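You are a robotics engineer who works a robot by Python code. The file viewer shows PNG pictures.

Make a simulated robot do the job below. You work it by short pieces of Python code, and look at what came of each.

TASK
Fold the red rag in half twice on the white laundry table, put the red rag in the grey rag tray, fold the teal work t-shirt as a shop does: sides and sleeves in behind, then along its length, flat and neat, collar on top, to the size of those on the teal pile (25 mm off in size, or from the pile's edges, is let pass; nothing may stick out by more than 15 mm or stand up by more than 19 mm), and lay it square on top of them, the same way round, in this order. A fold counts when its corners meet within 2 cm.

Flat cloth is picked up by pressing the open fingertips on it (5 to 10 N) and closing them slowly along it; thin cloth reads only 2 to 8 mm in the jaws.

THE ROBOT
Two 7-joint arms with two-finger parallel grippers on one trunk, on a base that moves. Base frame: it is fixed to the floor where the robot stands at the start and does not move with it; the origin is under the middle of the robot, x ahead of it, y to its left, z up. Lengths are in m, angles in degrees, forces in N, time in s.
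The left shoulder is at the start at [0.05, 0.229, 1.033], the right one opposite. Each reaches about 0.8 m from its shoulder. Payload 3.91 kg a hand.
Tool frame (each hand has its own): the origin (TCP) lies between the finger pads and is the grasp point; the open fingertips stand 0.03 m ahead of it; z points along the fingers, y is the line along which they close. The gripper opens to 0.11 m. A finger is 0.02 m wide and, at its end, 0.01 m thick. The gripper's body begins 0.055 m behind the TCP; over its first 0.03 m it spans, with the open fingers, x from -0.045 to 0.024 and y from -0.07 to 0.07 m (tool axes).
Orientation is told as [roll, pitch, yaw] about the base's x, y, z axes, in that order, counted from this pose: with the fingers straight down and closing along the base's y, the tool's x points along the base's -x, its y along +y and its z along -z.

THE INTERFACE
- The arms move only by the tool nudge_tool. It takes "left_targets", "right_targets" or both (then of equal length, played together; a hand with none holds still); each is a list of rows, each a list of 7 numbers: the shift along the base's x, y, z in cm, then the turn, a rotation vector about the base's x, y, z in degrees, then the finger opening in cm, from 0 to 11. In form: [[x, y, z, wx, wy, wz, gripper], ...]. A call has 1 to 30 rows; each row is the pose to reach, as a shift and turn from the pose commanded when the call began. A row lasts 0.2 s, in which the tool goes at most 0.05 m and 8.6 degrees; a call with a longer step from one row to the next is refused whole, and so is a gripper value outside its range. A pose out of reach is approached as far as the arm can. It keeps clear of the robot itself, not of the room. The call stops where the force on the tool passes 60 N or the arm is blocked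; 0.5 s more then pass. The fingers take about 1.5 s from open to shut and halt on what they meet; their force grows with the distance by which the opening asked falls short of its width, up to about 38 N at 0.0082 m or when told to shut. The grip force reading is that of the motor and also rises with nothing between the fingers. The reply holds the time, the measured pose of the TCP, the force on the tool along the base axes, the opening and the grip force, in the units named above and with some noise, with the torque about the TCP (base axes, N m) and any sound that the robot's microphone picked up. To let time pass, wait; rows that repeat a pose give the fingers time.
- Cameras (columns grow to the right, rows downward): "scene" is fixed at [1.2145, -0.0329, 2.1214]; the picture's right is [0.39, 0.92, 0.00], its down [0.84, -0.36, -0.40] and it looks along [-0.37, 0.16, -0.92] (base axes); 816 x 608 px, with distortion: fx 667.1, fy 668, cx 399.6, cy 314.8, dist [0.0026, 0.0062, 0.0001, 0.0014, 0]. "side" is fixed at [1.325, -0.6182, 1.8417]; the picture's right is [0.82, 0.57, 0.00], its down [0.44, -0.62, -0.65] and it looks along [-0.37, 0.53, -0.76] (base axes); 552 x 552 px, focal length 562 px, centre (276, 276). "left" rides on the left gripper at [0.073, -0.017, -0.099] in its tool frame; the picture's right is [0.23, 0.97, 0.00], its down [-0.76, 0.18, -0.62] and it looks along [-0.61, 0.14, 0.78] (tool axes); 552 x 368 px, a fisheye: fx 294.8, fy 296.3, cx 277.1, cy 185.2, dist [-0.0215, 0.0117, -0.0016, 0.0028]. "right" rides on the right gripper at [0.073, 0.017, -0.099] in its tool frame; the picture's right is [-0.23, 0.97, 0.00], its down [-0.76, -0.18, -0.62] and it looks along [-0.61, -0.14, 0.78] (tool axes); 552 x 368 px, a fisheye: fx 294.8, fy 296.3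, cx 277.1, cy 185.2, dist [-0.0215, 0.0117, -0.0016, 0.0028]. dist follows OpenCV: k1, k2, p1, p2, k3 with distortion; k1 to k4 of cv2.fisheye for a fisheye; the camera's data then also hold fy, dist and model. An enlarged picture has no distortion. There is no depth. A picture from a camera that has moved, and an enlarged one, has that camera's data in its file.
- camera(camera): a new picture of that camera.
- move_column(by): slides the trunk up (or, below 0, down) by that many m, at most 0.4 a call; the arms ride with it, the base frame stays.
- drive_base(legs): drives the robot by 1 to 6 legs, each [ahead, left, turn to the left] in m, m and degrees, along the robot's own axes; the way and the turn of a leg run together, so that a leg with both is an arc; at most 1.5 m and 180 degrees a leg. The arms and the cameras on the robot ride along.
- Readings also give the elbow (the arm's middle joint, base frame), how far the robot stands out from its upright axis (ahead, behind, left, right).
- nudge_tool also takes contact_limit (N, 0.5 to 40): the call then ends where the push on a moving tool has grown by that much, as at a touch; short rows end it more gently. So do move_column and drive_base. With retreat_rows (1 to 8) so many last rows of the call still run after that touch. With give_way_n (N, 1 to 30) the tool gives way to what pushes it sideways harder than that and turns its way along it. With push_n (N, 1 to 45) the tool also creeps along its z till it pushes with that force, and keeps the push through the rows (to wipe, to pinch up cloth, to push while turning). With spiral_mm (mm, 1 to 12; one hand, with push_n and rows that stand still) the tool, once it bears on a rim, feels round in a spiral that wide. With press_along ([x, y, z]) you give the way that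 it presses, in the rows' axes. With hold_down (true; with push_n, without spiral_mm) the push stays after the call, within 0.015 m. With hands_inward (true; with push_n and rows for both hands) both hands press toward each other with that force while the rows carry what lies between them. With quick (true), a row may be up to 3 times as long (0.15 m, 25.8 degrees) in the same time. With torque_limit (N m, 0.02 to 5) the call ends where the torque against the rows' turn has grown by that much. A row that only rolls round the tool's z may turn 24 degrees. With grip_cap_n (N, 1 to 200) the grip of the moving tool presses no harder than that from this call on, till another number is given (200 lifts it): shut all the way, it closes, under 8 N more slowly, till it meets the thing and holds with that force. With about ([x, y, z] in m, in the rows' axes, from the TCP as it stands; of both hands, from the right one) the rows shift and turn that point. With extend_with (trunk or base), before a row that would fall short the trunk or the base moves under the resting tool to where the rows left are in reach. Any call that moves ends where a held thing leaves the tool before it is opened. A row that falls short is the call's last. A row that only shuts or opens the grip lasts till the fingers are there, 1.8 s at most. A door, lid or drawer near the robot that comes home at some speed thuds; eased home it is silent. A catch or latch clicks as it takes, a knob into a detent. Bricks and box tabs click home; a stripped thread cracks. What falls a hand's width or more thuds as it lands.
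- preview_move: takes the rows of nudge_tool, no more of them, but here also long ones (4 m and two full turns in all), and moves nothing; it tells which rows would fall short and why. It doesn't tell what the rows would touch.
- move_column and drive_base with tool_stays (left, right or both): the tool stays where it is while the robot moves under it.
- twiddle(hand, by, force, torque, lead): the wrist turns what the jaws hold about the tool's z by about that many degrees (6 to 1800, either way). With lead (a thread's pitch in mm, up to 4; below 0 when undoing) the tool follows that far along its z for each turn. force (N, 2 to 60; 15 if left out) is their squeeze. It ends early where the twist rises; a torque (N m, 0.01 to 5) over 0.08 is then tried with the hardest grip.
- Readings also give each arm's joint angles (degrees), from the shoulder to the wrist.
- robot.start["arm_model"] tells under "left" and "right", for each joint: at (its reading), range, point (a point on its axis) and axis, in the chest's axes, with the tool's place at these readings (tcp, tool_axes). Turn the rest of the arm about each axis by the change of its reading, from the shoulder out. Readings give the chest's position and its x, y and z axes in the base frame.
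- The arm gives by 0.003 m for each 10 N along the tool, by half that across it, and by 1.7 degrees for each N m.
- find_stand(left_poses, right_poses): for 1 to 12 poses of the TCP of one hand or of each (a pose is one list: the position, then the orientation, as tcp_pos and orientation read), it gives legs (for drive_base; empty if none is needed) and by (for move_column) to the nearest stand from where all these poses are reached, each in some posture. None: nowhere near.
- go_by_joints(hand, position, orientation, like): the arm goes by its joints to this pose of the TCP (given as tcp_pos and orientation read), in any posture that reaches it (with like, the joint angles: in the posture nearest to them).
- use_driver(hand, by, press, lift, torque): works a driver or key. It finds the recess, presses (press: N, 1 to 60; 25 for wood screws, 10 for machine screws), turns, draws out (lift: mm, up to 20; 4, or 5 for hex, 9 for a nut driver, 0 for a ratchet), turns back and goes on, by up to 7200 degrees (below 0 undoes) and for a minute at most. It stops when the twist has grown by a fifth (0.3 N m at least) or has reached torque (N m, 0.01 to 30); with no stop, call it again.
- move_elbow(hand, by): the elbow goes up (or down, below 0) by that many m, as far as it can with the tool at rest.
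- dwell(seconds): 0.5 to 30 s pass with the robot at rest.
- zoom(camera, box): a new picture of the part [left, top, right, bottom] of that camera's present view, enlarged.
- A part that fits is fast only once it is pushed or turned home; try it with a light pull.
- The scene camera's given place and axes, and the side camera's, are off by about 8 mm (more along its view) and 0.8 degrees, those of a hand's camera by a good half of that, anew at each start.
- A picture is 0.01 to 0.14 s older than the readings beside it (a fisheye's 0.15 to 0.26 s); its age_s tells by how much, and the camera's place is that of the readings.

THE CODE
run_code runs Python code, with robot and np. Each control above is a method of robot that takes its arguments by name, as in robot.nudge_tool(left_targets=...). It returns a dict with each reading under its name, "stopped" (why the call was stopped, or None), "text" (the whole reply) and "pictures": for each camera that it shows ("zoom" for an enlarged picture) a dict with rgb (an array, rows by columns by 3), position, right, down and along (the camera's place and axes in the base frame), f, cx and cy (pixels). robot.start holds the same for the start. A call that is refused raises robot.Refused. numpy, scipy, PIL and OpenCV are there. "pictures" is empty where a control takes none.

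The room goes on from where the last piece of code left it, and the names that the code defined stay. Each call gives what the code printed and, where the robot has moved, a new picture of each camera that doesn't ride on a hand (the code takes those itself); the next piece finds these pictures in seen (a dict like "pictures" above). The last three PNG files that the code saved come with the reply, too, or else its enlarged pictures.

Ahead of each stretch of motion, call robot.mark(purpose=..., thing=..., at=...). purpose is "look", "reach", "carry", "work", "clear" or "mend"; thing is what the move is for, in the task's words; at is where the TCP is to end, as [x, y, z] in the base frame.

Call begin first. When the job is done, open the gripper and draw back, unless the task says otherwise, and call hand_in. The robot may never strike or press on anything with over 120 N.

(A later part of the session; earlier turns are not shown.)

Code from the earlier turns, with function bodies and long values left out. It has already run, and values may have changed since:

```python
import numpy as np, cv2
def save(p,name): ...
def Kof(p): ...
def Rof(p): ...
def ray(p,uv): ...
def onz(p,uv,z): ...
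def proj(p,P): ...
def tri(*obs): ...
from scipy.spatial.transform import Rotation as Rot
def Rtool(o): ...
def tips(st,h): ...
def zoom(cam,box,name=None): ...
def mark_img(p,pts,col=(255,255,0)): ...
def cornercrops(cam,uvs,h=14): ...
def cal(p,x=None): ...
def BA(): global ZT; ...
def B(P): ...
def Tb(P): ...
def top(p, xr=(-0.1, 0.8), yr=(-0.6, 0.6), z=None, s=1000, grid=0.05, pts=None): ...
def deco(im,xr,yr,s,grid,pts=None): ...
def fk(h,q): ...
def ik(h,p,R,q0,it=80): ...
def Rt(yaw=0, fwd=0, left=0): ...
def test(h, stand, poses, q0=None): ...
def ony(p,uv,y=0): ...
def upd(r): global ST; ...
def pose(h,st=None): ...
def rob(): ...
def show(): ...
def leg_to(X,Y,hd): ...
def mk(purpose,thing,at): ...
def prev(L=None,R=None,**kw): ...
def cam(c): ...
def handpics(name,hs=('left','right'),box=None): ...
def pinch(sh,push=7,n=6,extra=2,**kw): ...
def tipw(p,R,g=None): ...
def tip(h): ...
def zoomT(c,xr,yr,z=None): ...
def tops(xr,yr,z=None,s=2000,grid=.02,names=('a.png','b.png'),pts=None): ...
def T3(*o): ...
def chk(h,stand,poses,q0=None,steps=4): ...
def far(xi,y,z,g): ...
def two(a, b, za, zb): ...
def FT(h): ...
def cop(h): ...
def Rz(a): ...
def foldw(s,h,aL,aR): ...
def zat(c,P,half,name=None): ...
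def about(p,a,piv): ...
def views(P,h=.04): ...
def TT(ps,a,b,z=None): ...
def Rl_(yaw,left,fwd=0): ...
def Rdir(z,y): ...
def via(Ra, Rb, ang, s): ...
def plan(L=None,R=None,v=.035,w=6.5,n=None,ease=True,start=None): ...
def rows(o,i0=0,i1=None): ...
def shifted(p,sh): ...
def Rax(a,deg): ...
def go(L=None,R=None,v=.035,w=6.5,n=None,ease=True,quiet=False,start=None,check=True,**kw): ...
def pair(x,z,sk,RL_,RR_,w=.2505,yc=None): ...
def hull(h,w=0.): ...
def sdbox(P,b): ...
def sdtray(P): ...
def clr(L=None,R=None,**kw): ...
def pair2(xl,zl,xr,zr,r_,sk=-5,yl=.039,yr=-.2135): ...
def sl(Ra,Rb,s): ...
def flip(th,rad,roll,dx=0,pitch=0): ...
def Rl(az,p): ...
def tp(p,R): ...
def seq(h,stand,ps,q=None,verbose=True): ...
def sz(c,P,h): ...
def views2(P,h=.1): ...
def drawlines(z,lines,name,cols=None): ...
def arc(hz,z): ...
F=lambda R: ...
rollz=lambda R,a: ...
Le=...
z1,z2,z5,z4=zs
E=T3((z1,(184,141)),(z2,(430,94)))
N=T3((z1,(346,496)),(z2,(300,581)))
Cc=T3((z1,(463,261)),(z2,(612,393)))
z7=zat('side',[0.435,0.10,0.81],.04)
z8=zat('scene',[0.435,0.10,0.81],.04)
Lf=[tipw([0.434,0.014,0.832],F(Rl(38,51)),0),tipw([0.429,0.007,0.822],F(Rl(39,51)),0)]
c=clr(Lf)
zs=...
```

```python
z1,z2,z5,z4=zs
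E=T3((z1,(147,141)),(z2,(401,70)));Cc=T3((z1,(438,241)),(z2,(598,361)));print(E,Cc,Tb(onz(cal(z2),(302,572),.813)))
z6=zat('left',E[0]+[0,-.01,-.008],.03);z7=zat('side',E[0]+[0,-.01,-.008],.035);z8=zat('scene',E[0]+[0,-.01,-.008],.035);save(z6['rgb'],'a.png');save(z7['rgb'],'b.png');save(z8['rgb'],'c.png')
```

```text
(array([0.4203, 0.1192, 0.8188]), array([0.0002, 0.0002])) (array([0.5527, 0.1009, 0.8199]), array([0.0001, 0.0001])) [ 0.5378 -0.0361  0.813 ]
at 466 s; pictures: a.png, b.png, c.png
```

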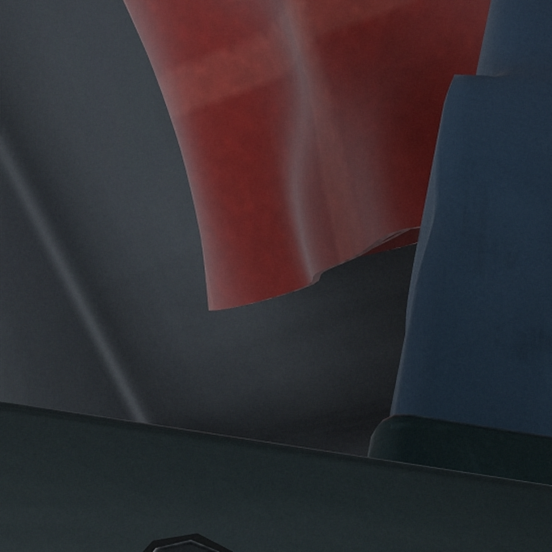

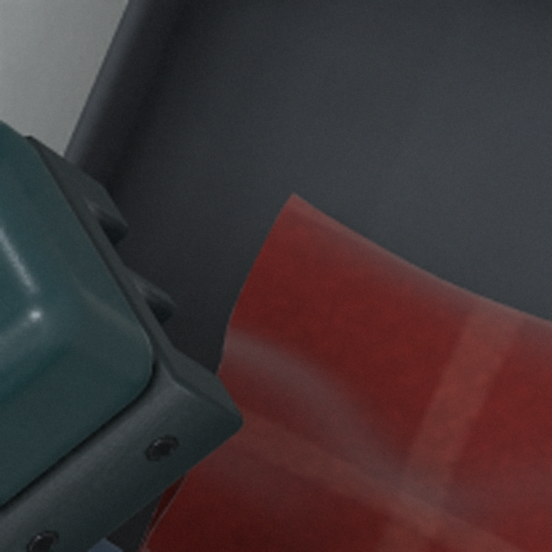

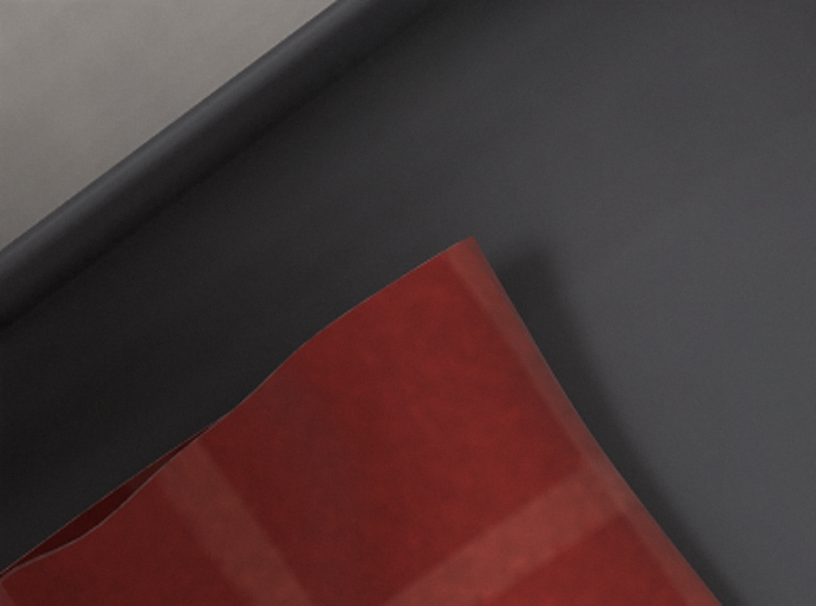

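```python
t=tip('left');Rr=F(Rl(39,51));zd=Rr[:,2];up=-Rr[:,1]
Lg=[tipw(t+up*.004,Rr,.013),tipw(t+up*.004-zd*.012,Rr,.016),tipw(t+up*.006-zd*.03+[-.002,-.002,0],Rr,.018),tipw(t+up*.008-zd*.07,Rr,.022)]
clr(Lg)
mk('clear','red rag',Lg[-1][0])
go(Lg[:1],None,n=3,quiet=True)
go(Lg[1:],None,v=.011)
zs=views2([0.47,0.04,0.82],.11)
```

```text
clear {'left': {'body-tray': 0.035, 'fing-table': 0.016, 'fing-tray': 0.006}}
t 468.7 stopped None robot [-0.191 -0.022  0.05   1.102]
  left [ 0.3847 -0.0295  0.9053] z [ 0.49  0.4  -0.78] y [-0.6  -0.49 -0.63] w 0.0205 F [-0.3 -0.  -0.3] gf 0.1 elb [0.09 0.09 0.94] [  51  -20  -35   65  -23 -107  158]
  right [ 0.2874 -0.3372  0.9768] z [ 0.17  0.08 -0.98] y [ 0.98 -0.09  0.16] w 0.0389 F [-0.2  0.1  0. ] gf 0.1 elb [ 0.03 -0.51  1.05] [ 69  59 -51 102 -99 102 -47]
at 469 s; pictures: scene, side, a.png, b.png, c.png
```

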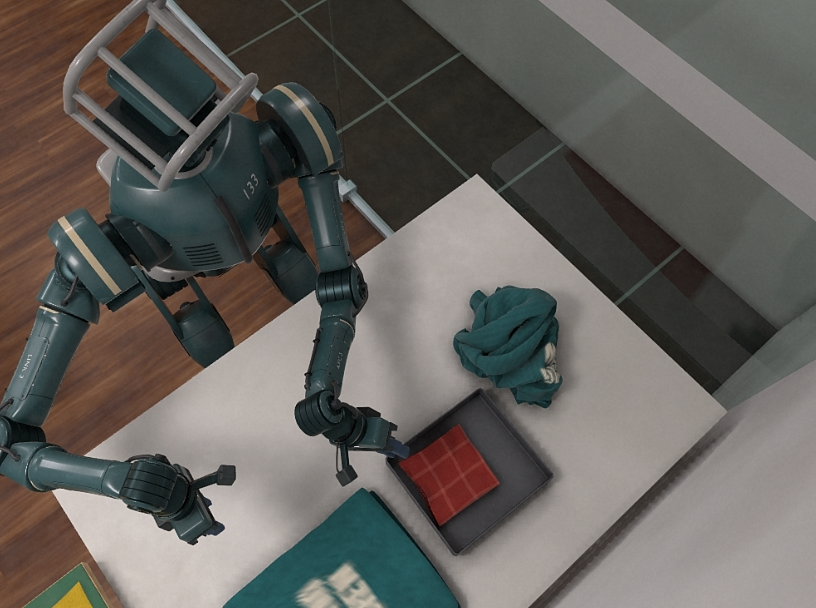

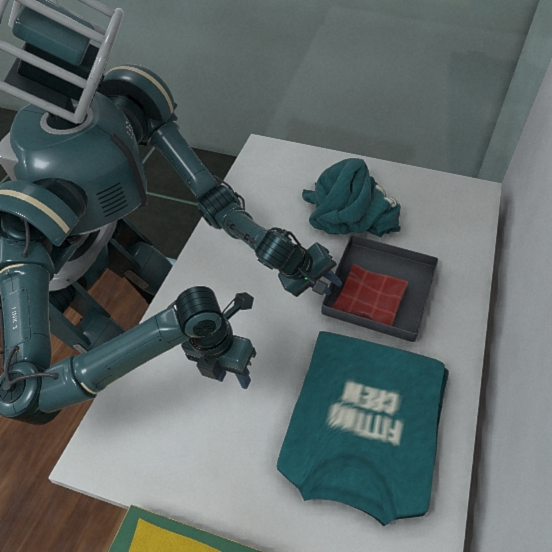

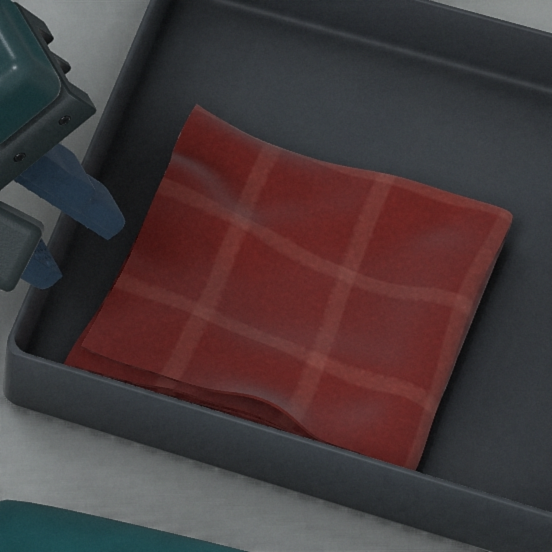

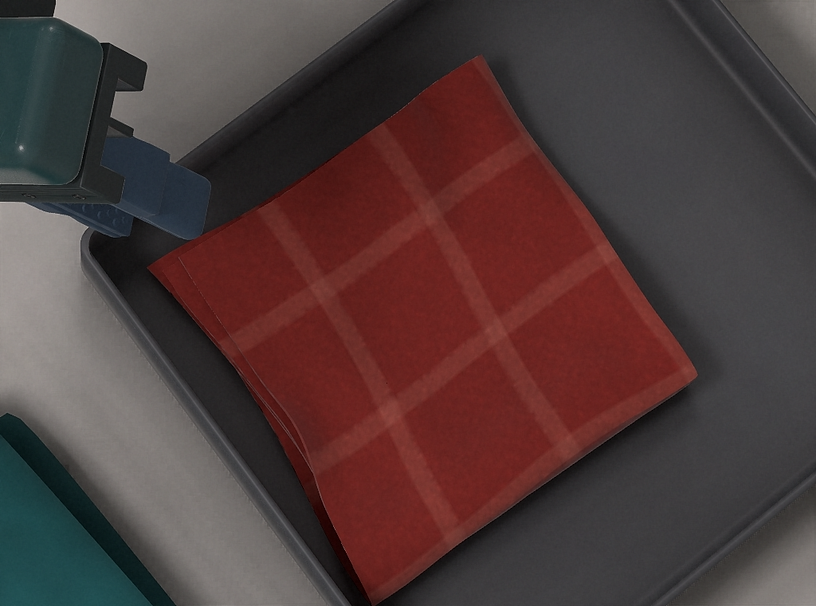

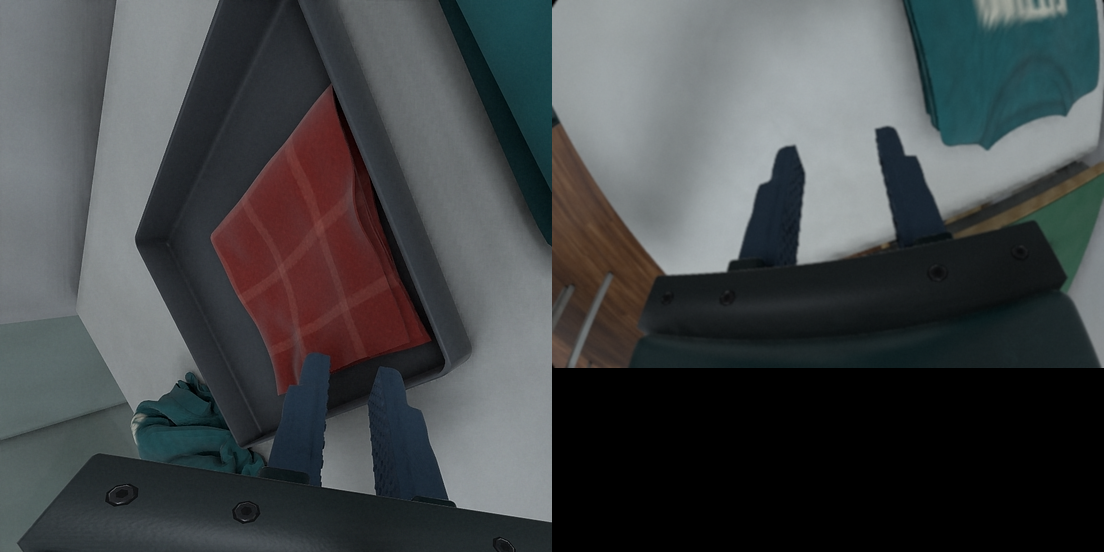

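```python
z6=zat('left',[0.41,-0.015,0.808],.025);z8=zat('scene',[0.41,-0.012,0.808],.03);z7=zat('left',[0.42,0.10,0.81],.035)
save(np.hstack([z6['rgb'],z7['rgb']]),'a.png');save(z8['rgb'],'b.png')
zh=zat('scene',[0.38,0.33,0.85],.16);save(zh['rgb'],'c.png')
```

```text
at 469 s; pictures: a.png, b.png, c.png
```

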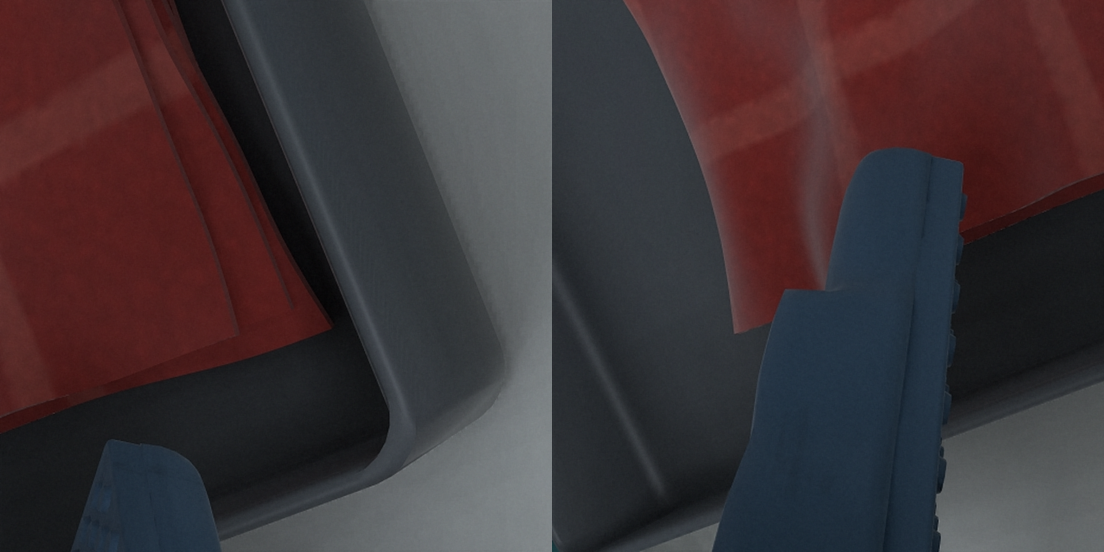

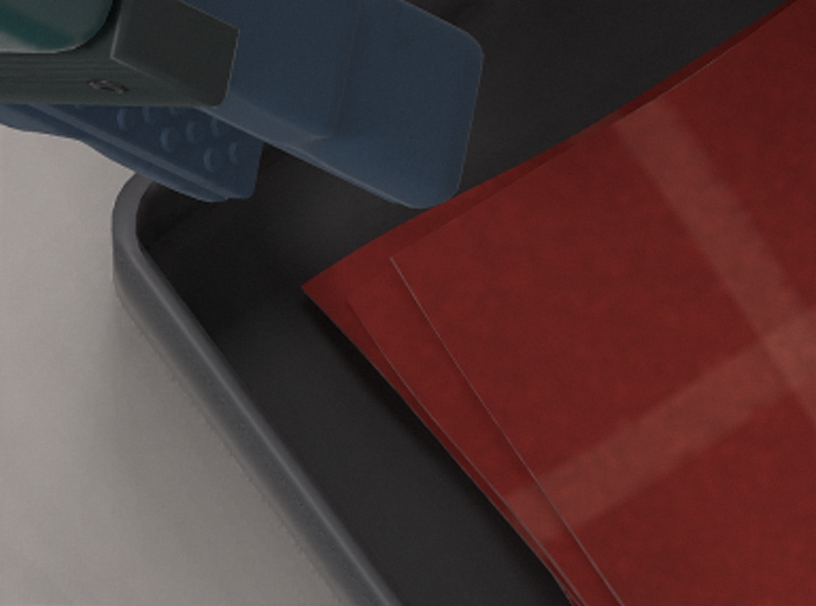

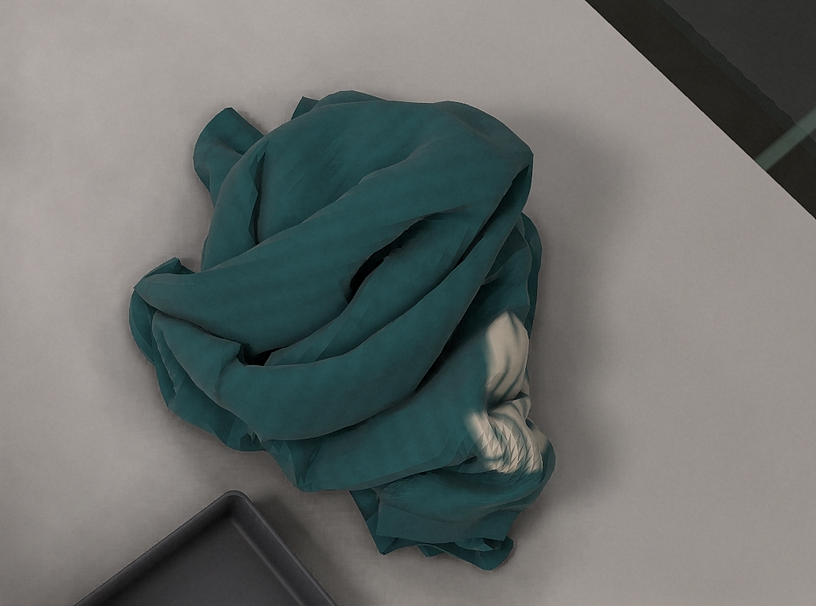

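```python
def enh(a,g=.7):
    a=a.astype(float)/255;lo,hi=np.percentile(a,1),np.percentile(a[...,1],60)*1.25
    return (np.clip((a-lo)/(hi-lo),0,1)**g*255).astype(np.uint8)
za=zat('scene',[0.475,0.28,0.83],.065);zb=zat('side',[0.465,0.28,0.83],.075);zc=zat('side',[0.36,0.32,0.85],.15)
br=lambda a,k=1.7:np.clip(a.astype(float)*k,0,255).astype(np.uint8)
save(br(za['rgb']),'a.png');save(br(zb['rgb']),'b.png');save(br(zc['rgb']),'c.png')
```

```text
at 469 s; pictures: a.png, b.png, c.png
```

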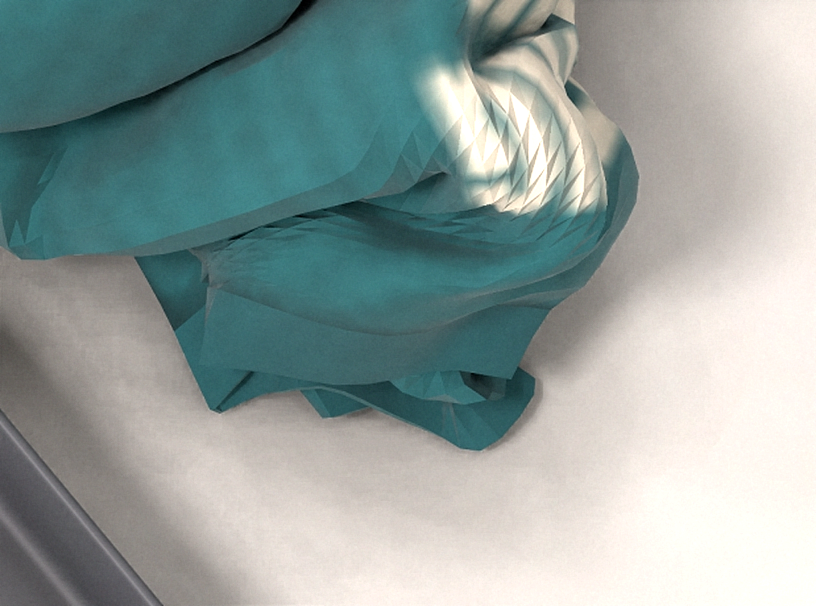

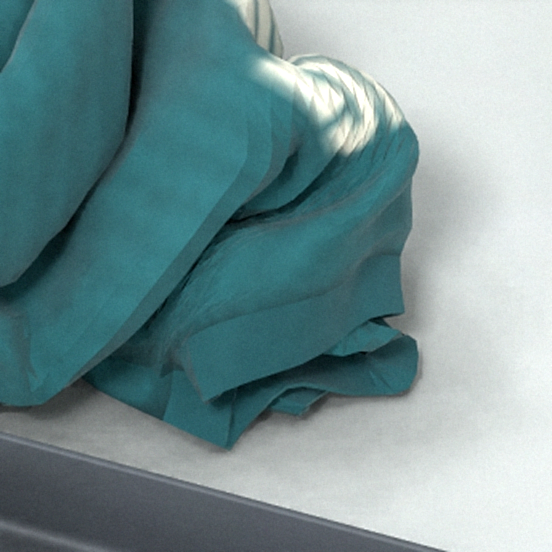

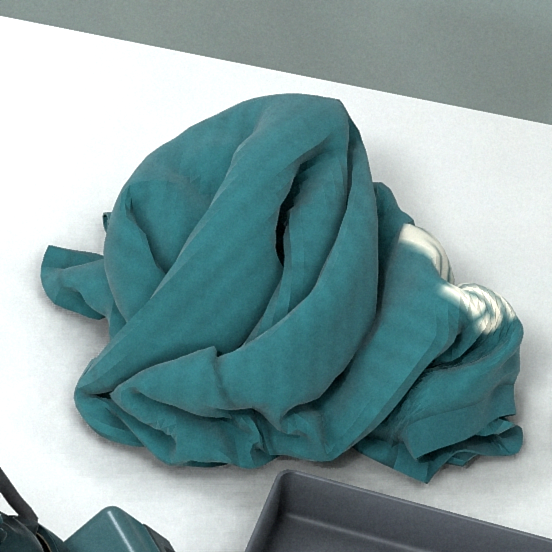

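```python
for nm,a,b in (('band L',(205,365),(203,400)),('band R',(517,375),(403,314)),('band R up',(550,310),(400,258)),('band L up',(207,300),(188,340)),('HPS L',(215,412),(229,449)),('under',(325,417),(303,416)),('round',(485,449),(408,393)),('round2',(541,385),(418,345)),('print top',(510,190),(350,135)),('bulge',(637,170),(418,145))):
    print(nm,T3((za,a),(zb,b)))
ps=tops((0.18,0.58),(0.15,0.5),z=0.82,s=2000)
```

```text
band L (array([0.4554, 0.2427, 0.8159]), array([0.0007, 0.0007]))
band R (array([0.4995, 0.2921, 0.815 ]), array([0.0003, 0.0003]))
band R up (array([0.4948, 0.3043, 0.8233]), array([0.0001, 0.0001]))
band L up (array([0.4477, 0.2473, 0.8317]), array([0.0001, 0.0001]))
HPS L (array([0.4637, 0.2422, 0.8009]), array([0.0002, 0.0002]))
under (array([0.4799, 0.2588, 0.8025]), array([0.0005, 0.0005]))
round (array([0.5056, 0.2824, 0.7962]), array([0.0001, 0.0001]))
round2 (array([0.5041, 0.3016, 0.7962]), array([0.0007, 0.0007]))
print top (array([0.4749, 0.2988, 0.8671]), array([0.0004, 0.0004]))
bulge (array([0.4891, 0.334 , 0.8378]), array([0.0031, 0.0031]))
at 469 s; pictures: a.png, b.png
```

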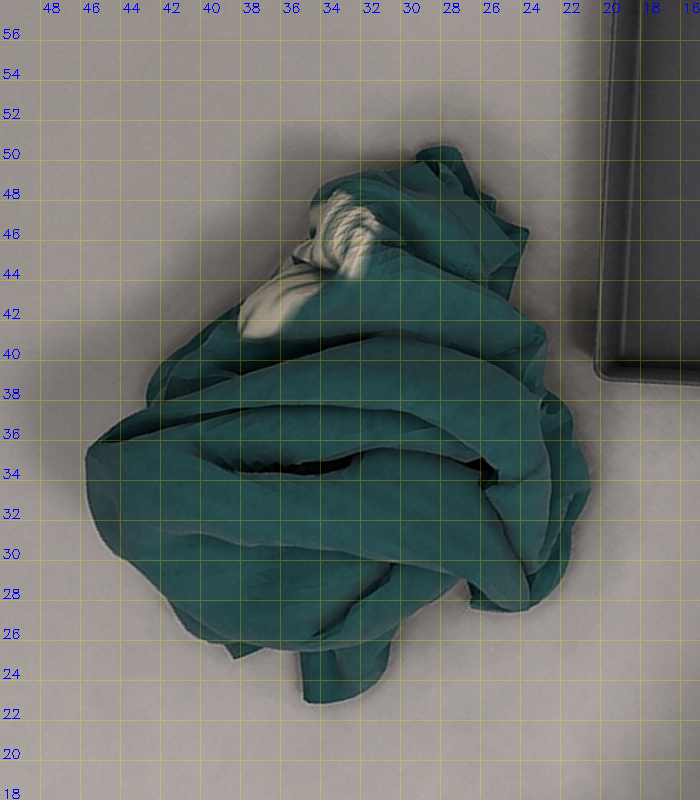

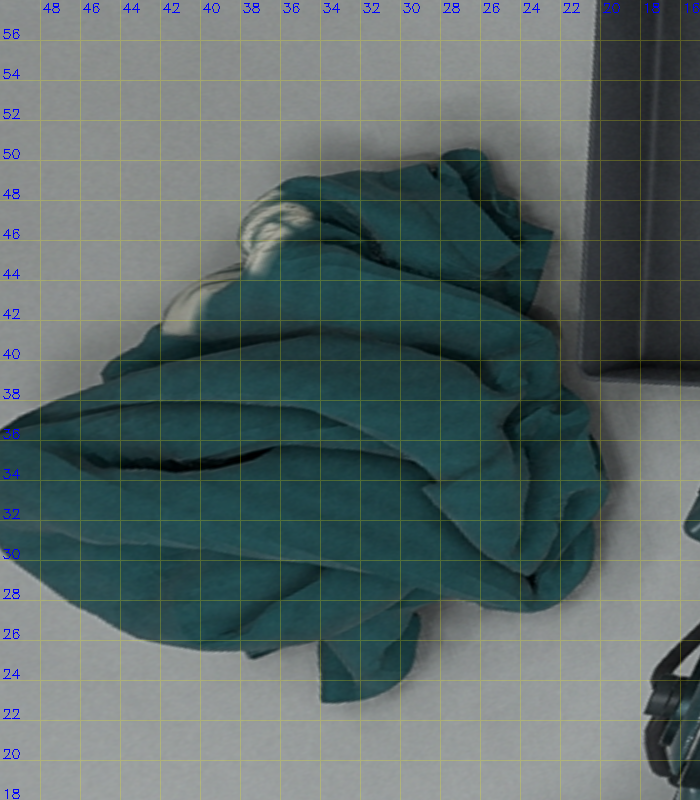

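```python
def Rlean(az,lean,yaw=None):
    a=np.radians(az);l=np.radians(lean);yaw=az if yaw is None else yaw
    return Rot.from_rotvec(np.array([np.sin(a),-np.cos(a),0])*l).as_matrix()@Rt(yaw)
Rc=Rlean(40,26);print(Rc.round(2))
Pc=np.array([0.487,0.275,0.805])
L=[tipw([0.41,0.04,0.93],sl(pose('left')[1],Rc,.25),.03),tipw([0.445,0.17,0.945],sl(pose('left')[1],Rc,.75),.04),tipw(Pc-Rc[:,2]*.085,Rc,.044)]
clr(L+[tipw(Pc,Rc,.044)]);print(prev(L+[tipw(Pc,Rc,.044)])['text'])
```

```text
[[-0.69 -0.64  0.34]
 [-0.58  0.77  0.28]
 [-0.44 -0.   -0.9 ]]
clear {'left': {'body-tray': 0.032, 'fing-table': 0.003, 'fing-tray': 0.034}}
19 rows; every row is in reach
every row is in reach
at 469 s; pictures: scene, side
```

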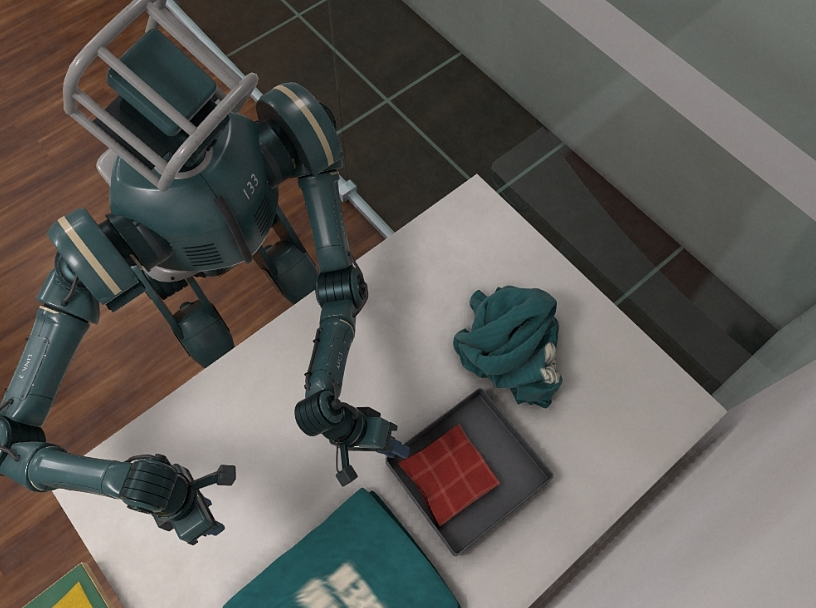

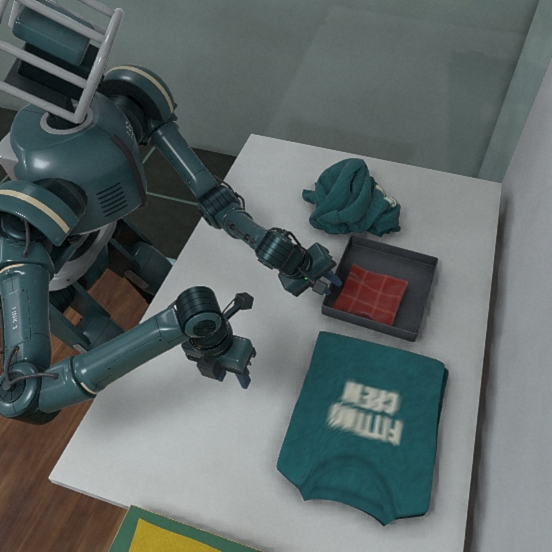

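```python
mk('reach','teal work t-shirt',L[-1][0])
go(L)
z5=sz('left',Pc,.07);z6=sz('left',[0.42,0.115,0.81],.035);z7=cam('left')
save(br(z5['rgb'],1.5),'a.png');save(br(z6['rgb'],1.5),'b.png');save(z7['rgb'],'c.png')
```

```text
t 472.5 stopped None robot [-0.191 -0.022  0.05   1.102]
  left [0.4481 0.2435 0.9077] z [ 0.33  0.28 -0.9 ] y [-0.65  0.76  0.  ] w 0.0446 F [-0.1 -0.1 -0.4] gf 0.0 elb [0.12 0.29 0.97] [  60   18  -33   68   18 -102   57]
  right [ 0.2874 -0.3372  0.9768] z [ 0.17  0.08 -0.98] y [ 0.98 -0.09  0.16] w 0.0389 F [-0.5  0.1 -0.1] gf 0.1 elb [ 0.03 -0.51  1.05] [ 69  59 -51 103 -99 102 -48]
at 473 s; pictures: scene, side, a.png, b.png, c.png
```

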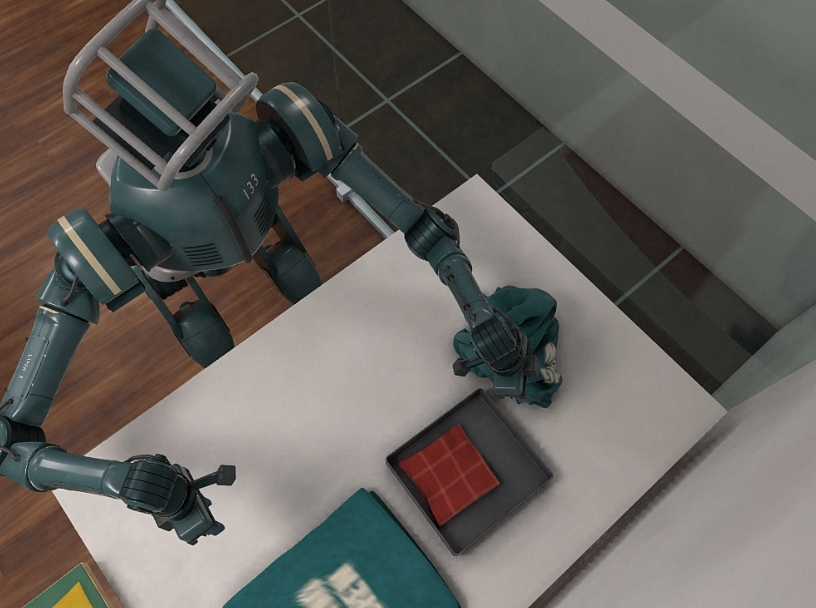

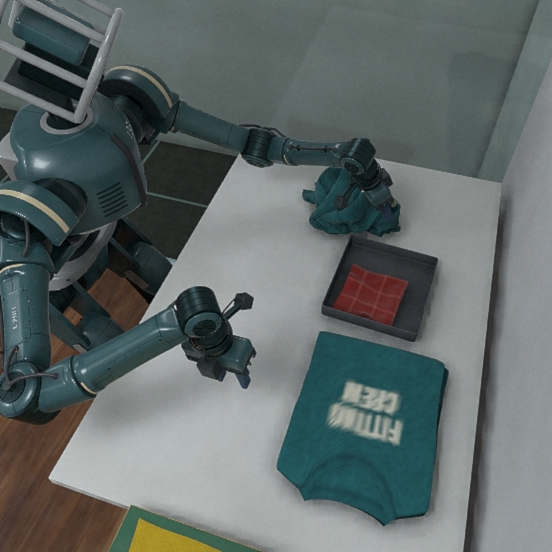

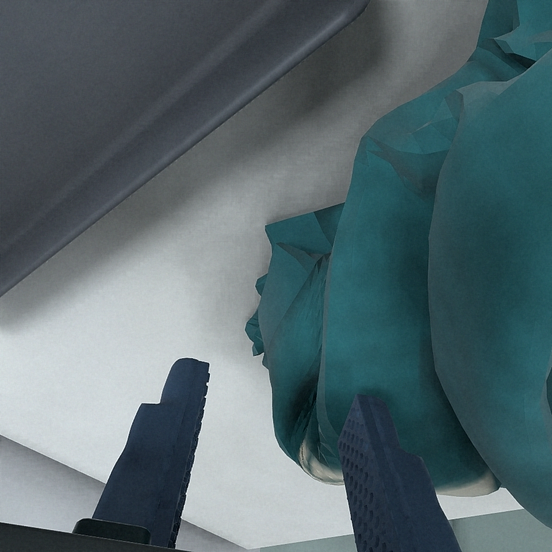

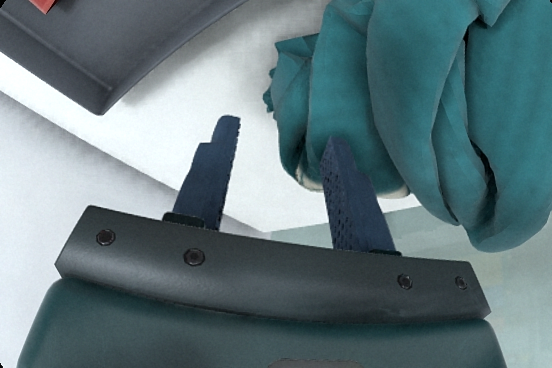

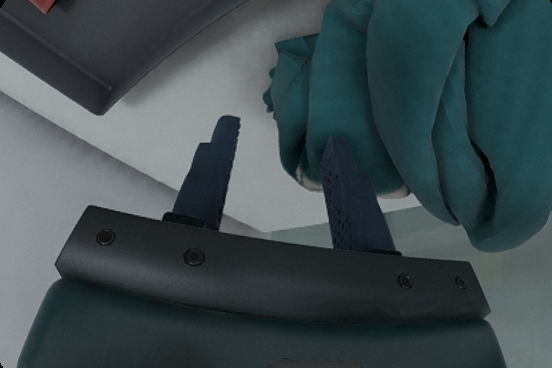

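```python
Pc=np.array([0.488,0.268,0.808]);yy=Rc[:,1]
L=[tipw(Pc-Rc[:,2]*.04-yy*.008,Rc,.044),tipw(Pc+[0,0,.004],Rc,.044)]
clr(L)
mk('reach','teal work t-shirt',L[-1][0])
go(L,None,v=.015)
zs=views2(Pc+[0,0,.02],.07)
```

```text
clear {'left': {'body-tray': 0.04, 'fing-table': 0.01, 'fing-tray': 0.026}}
t 474.4 stopped None robot [-0.191 -0.022  0.05   1.102]
  left [0.4785 0.2589 0.8416] z [ 0.34  0.29 -0.9 ] y [-0.64  0.77  0.  ] w 0.0442 F [-0.6 -1.4  3.9] gf 0.0 elb [0.13 0.28 0.96] [ 60  15 -34  53  16 -87  54]
  right [ 0.287  -0.3374  0.9768] z [ 0.17  0.08 -0.98] y [ 0.98 -0.09  0.16] w 0.0389 F [-0.3 -0.   0. ] gf 0.1 elb [ 0.03 -0.51  1.05] [ 69  59 -51 103 -99 102 -48]
at 474 s; pictures: scene, side, a.png, b.png, c.png
```

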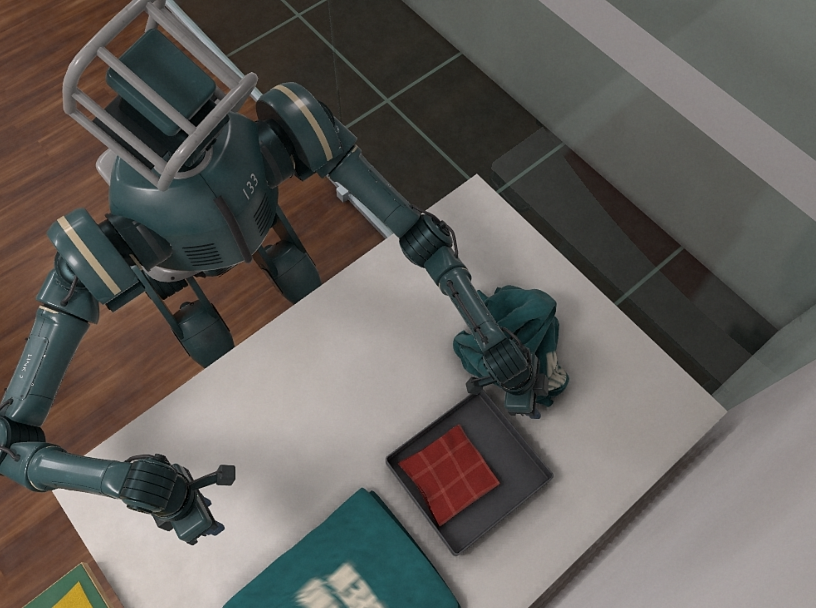

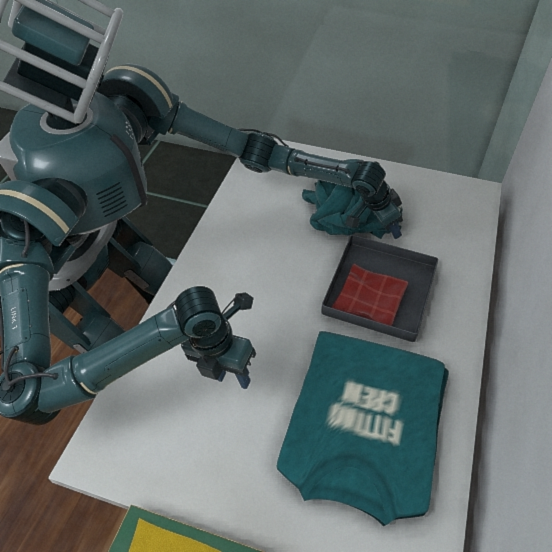

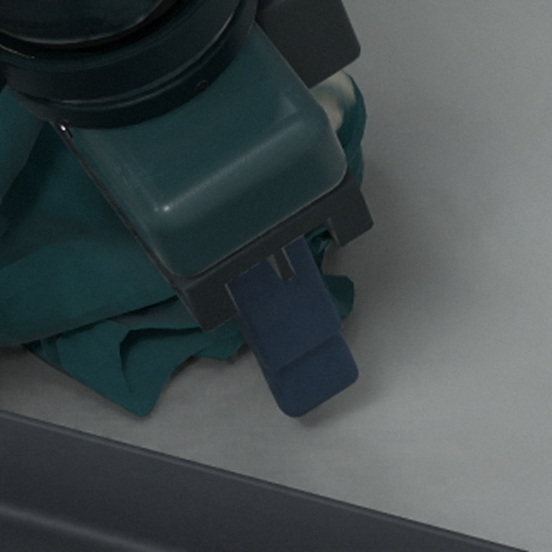

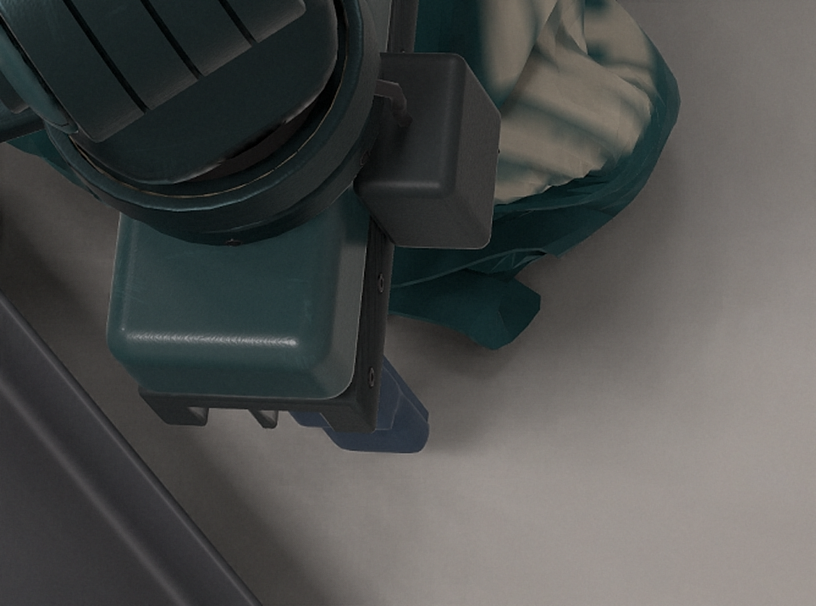

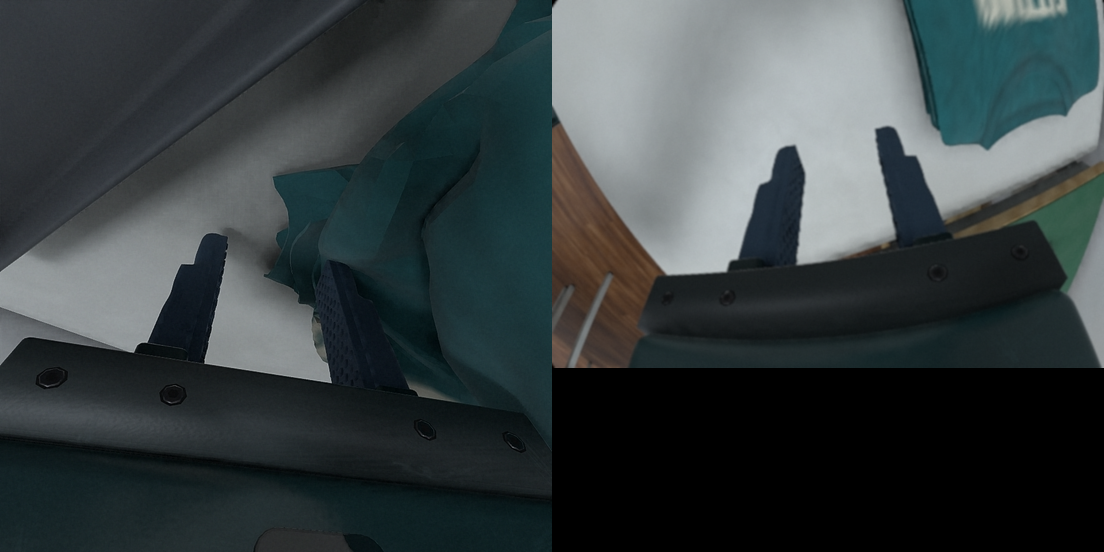

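```python
z5=sz('left',[0.482,0.275,0.812],.03);z1=sz('side',[0.478,0.27,0.815],.04)
save(br(z5['rgb'],2.5),'a.png');save(br(z1['rgb'],2.3),'b.png')
print(T3((zs[0],(141,417)),(zs[2],(274,176))))
```

```text
(array([0.4643, 0.235 , 0.8031]), array([0.0002, 0.0002]))
at 474 s; pictures: a.png, b.png
```

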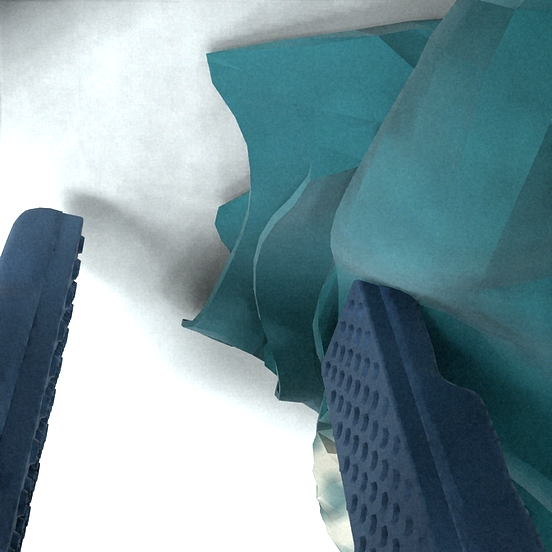

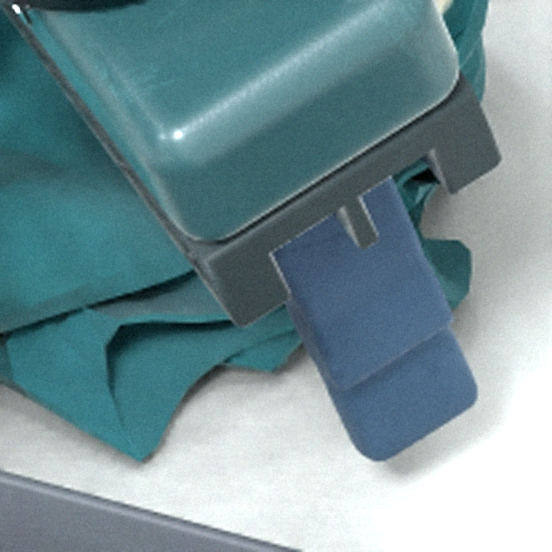

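```python
a_=np.array([np.cos(np.radians(40)),np.sin(np.radians(40)),0]);Q=Rot.from_rotvec(a_*np.radians(9)).as_matrix()
t=tip('left');Rn=pose('left')[1];Pi=t+Rn[:,1]*.024
t2=Pi+Q@(t-Pi);Rc2=Q@Rc
clr([tipw(t2,Rc2,.044)])
mk('reach','teal work t-shirt',t2-Rc2[:,2]*.03+Rc2[:,1]*.016)
go([tipw(t2,Rc2,.044)],None,n=2,push_n=6,quiet=True)
pinch({'left':Rc2[:,1]*.016*[1,1,0]},push=7)
zs=views2(Pc+[0,0,.02],.06)
```

```text
clear {'left': {'body-tray': 0.034, 'fing-table': 0.004, 'fing-tray': 0.023}}
t 477.2 stopped None robot [-0.191 -0.022  0.05   1.102]
  left [0.4717 0.268  0.8373] z [ 0.25  0.39 -0.89] y [-0.63  0.76  0.15] w 0.002 F [ 0.4 -1.6  6.7] gf 35.4 elb [0.13 0.27 0.97] [ 62  14 -38  47  13 -90  52]
  right [ 0.2869 -0.3375  0.9769] z [ 0.17  0.08 -0.98] y [ 0.98 -0.09  0.16] w 0.0389 F [-0.3 -0.1  0. ] gf 0.1 elb [ 0.03 -0.51  1.05] [ 69  59 -51 103 -99 102 -48]
at 477 s; pictures: scene, side, a.png, b.png, c.png
```

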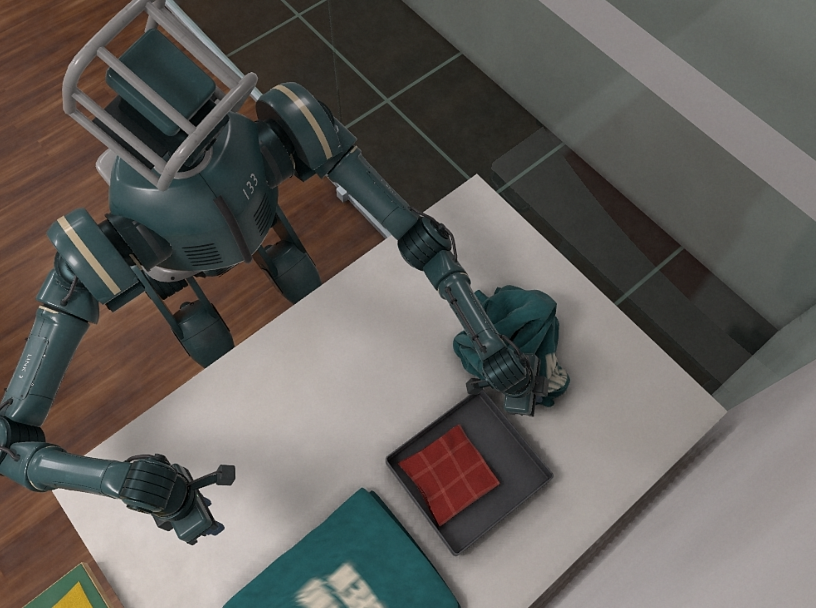

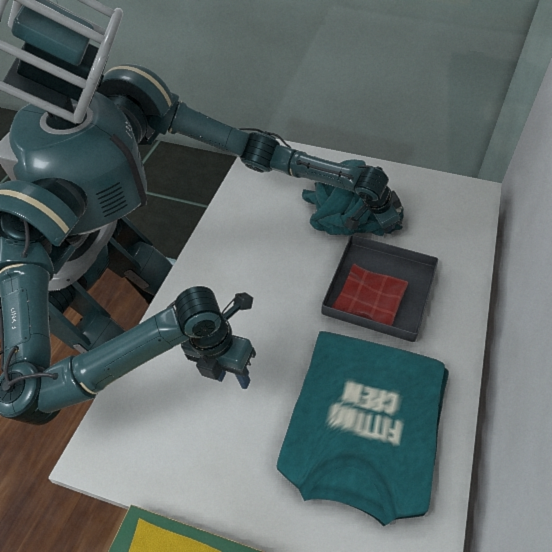

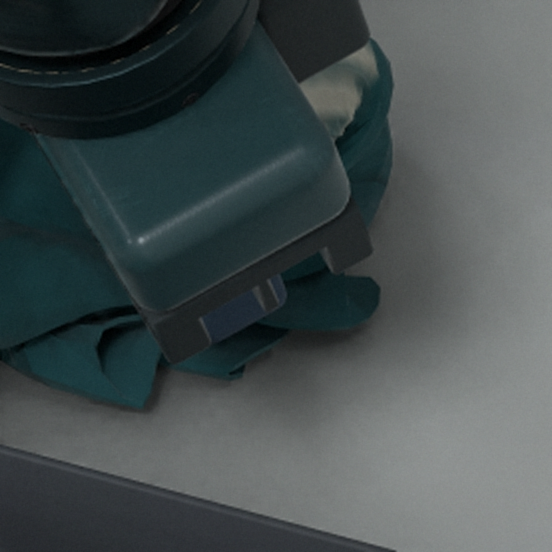

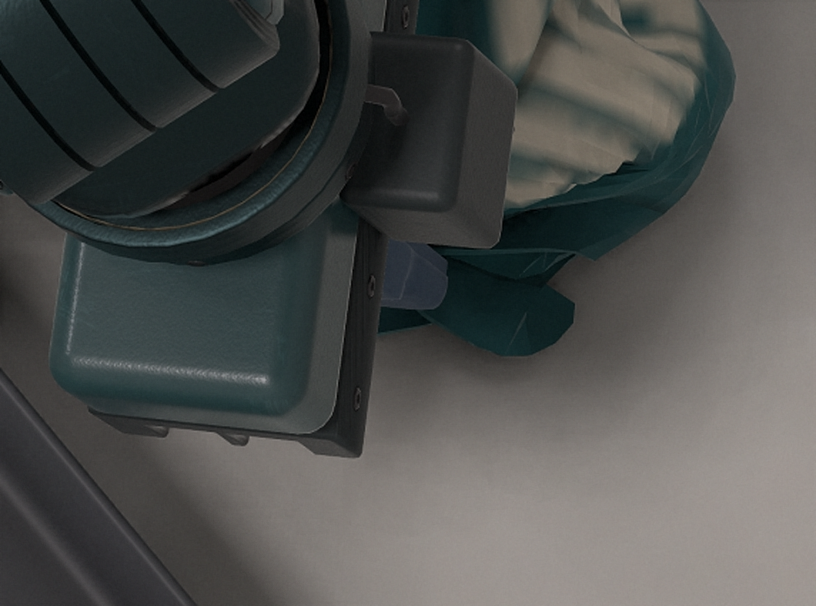

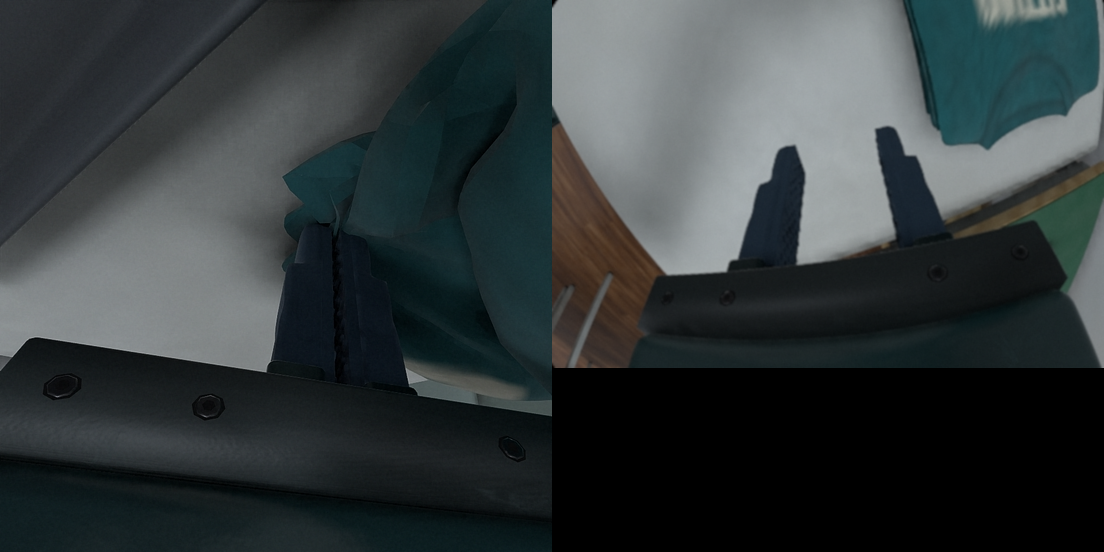

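```python
L=[tipw([0.48,0.275,0.87],Rlean(38,32),0),tipw([0.465,0.275,0.98],Rlean(30,45),0)]
mk('work','teal work t-shirt',L[-1][0])
go(L,None,v=.02)
t=tip('left')
z5=sz('left',t,.04);z1=sz('side',t+[0,0,-.06],.14);z2=sz('scene',t+[-.03,0.02,-.08],.16)
save(br(z5['rgb'],1.8),'a.png');save(br(z1['rgb'],1.6),'b.png');save(br(z2['rgb'],1.5),'c.png')
```

```text
t 479.6 stopped None robot [-0.191 -0.022  0.05   1.102]
  left [0.4455 0.2659 0.9975] z [ 0.61  0.35 -0.71] y [-0.5   0.87 -0.  ] w 0.002 F [-0.4  0.1 -0.9] gf 35.1 elb [0.11 0.33 0.98] [ 60  26 -34  86  14 -98  50]
  right [ 0.2873 -0.337   0.9768] z [ 0.17  0.08 -0.98] y [ 0.98 -0.09  0.16] w 0.0389 F [-0.2  0.1 -0.1] gf 0.1 elb [ 0.03 -0.51  1.05] [ 69  59 -51 103 -99 102 -48]
at 480 s; pictures: scene, side, a.png, b.png, c.png
```

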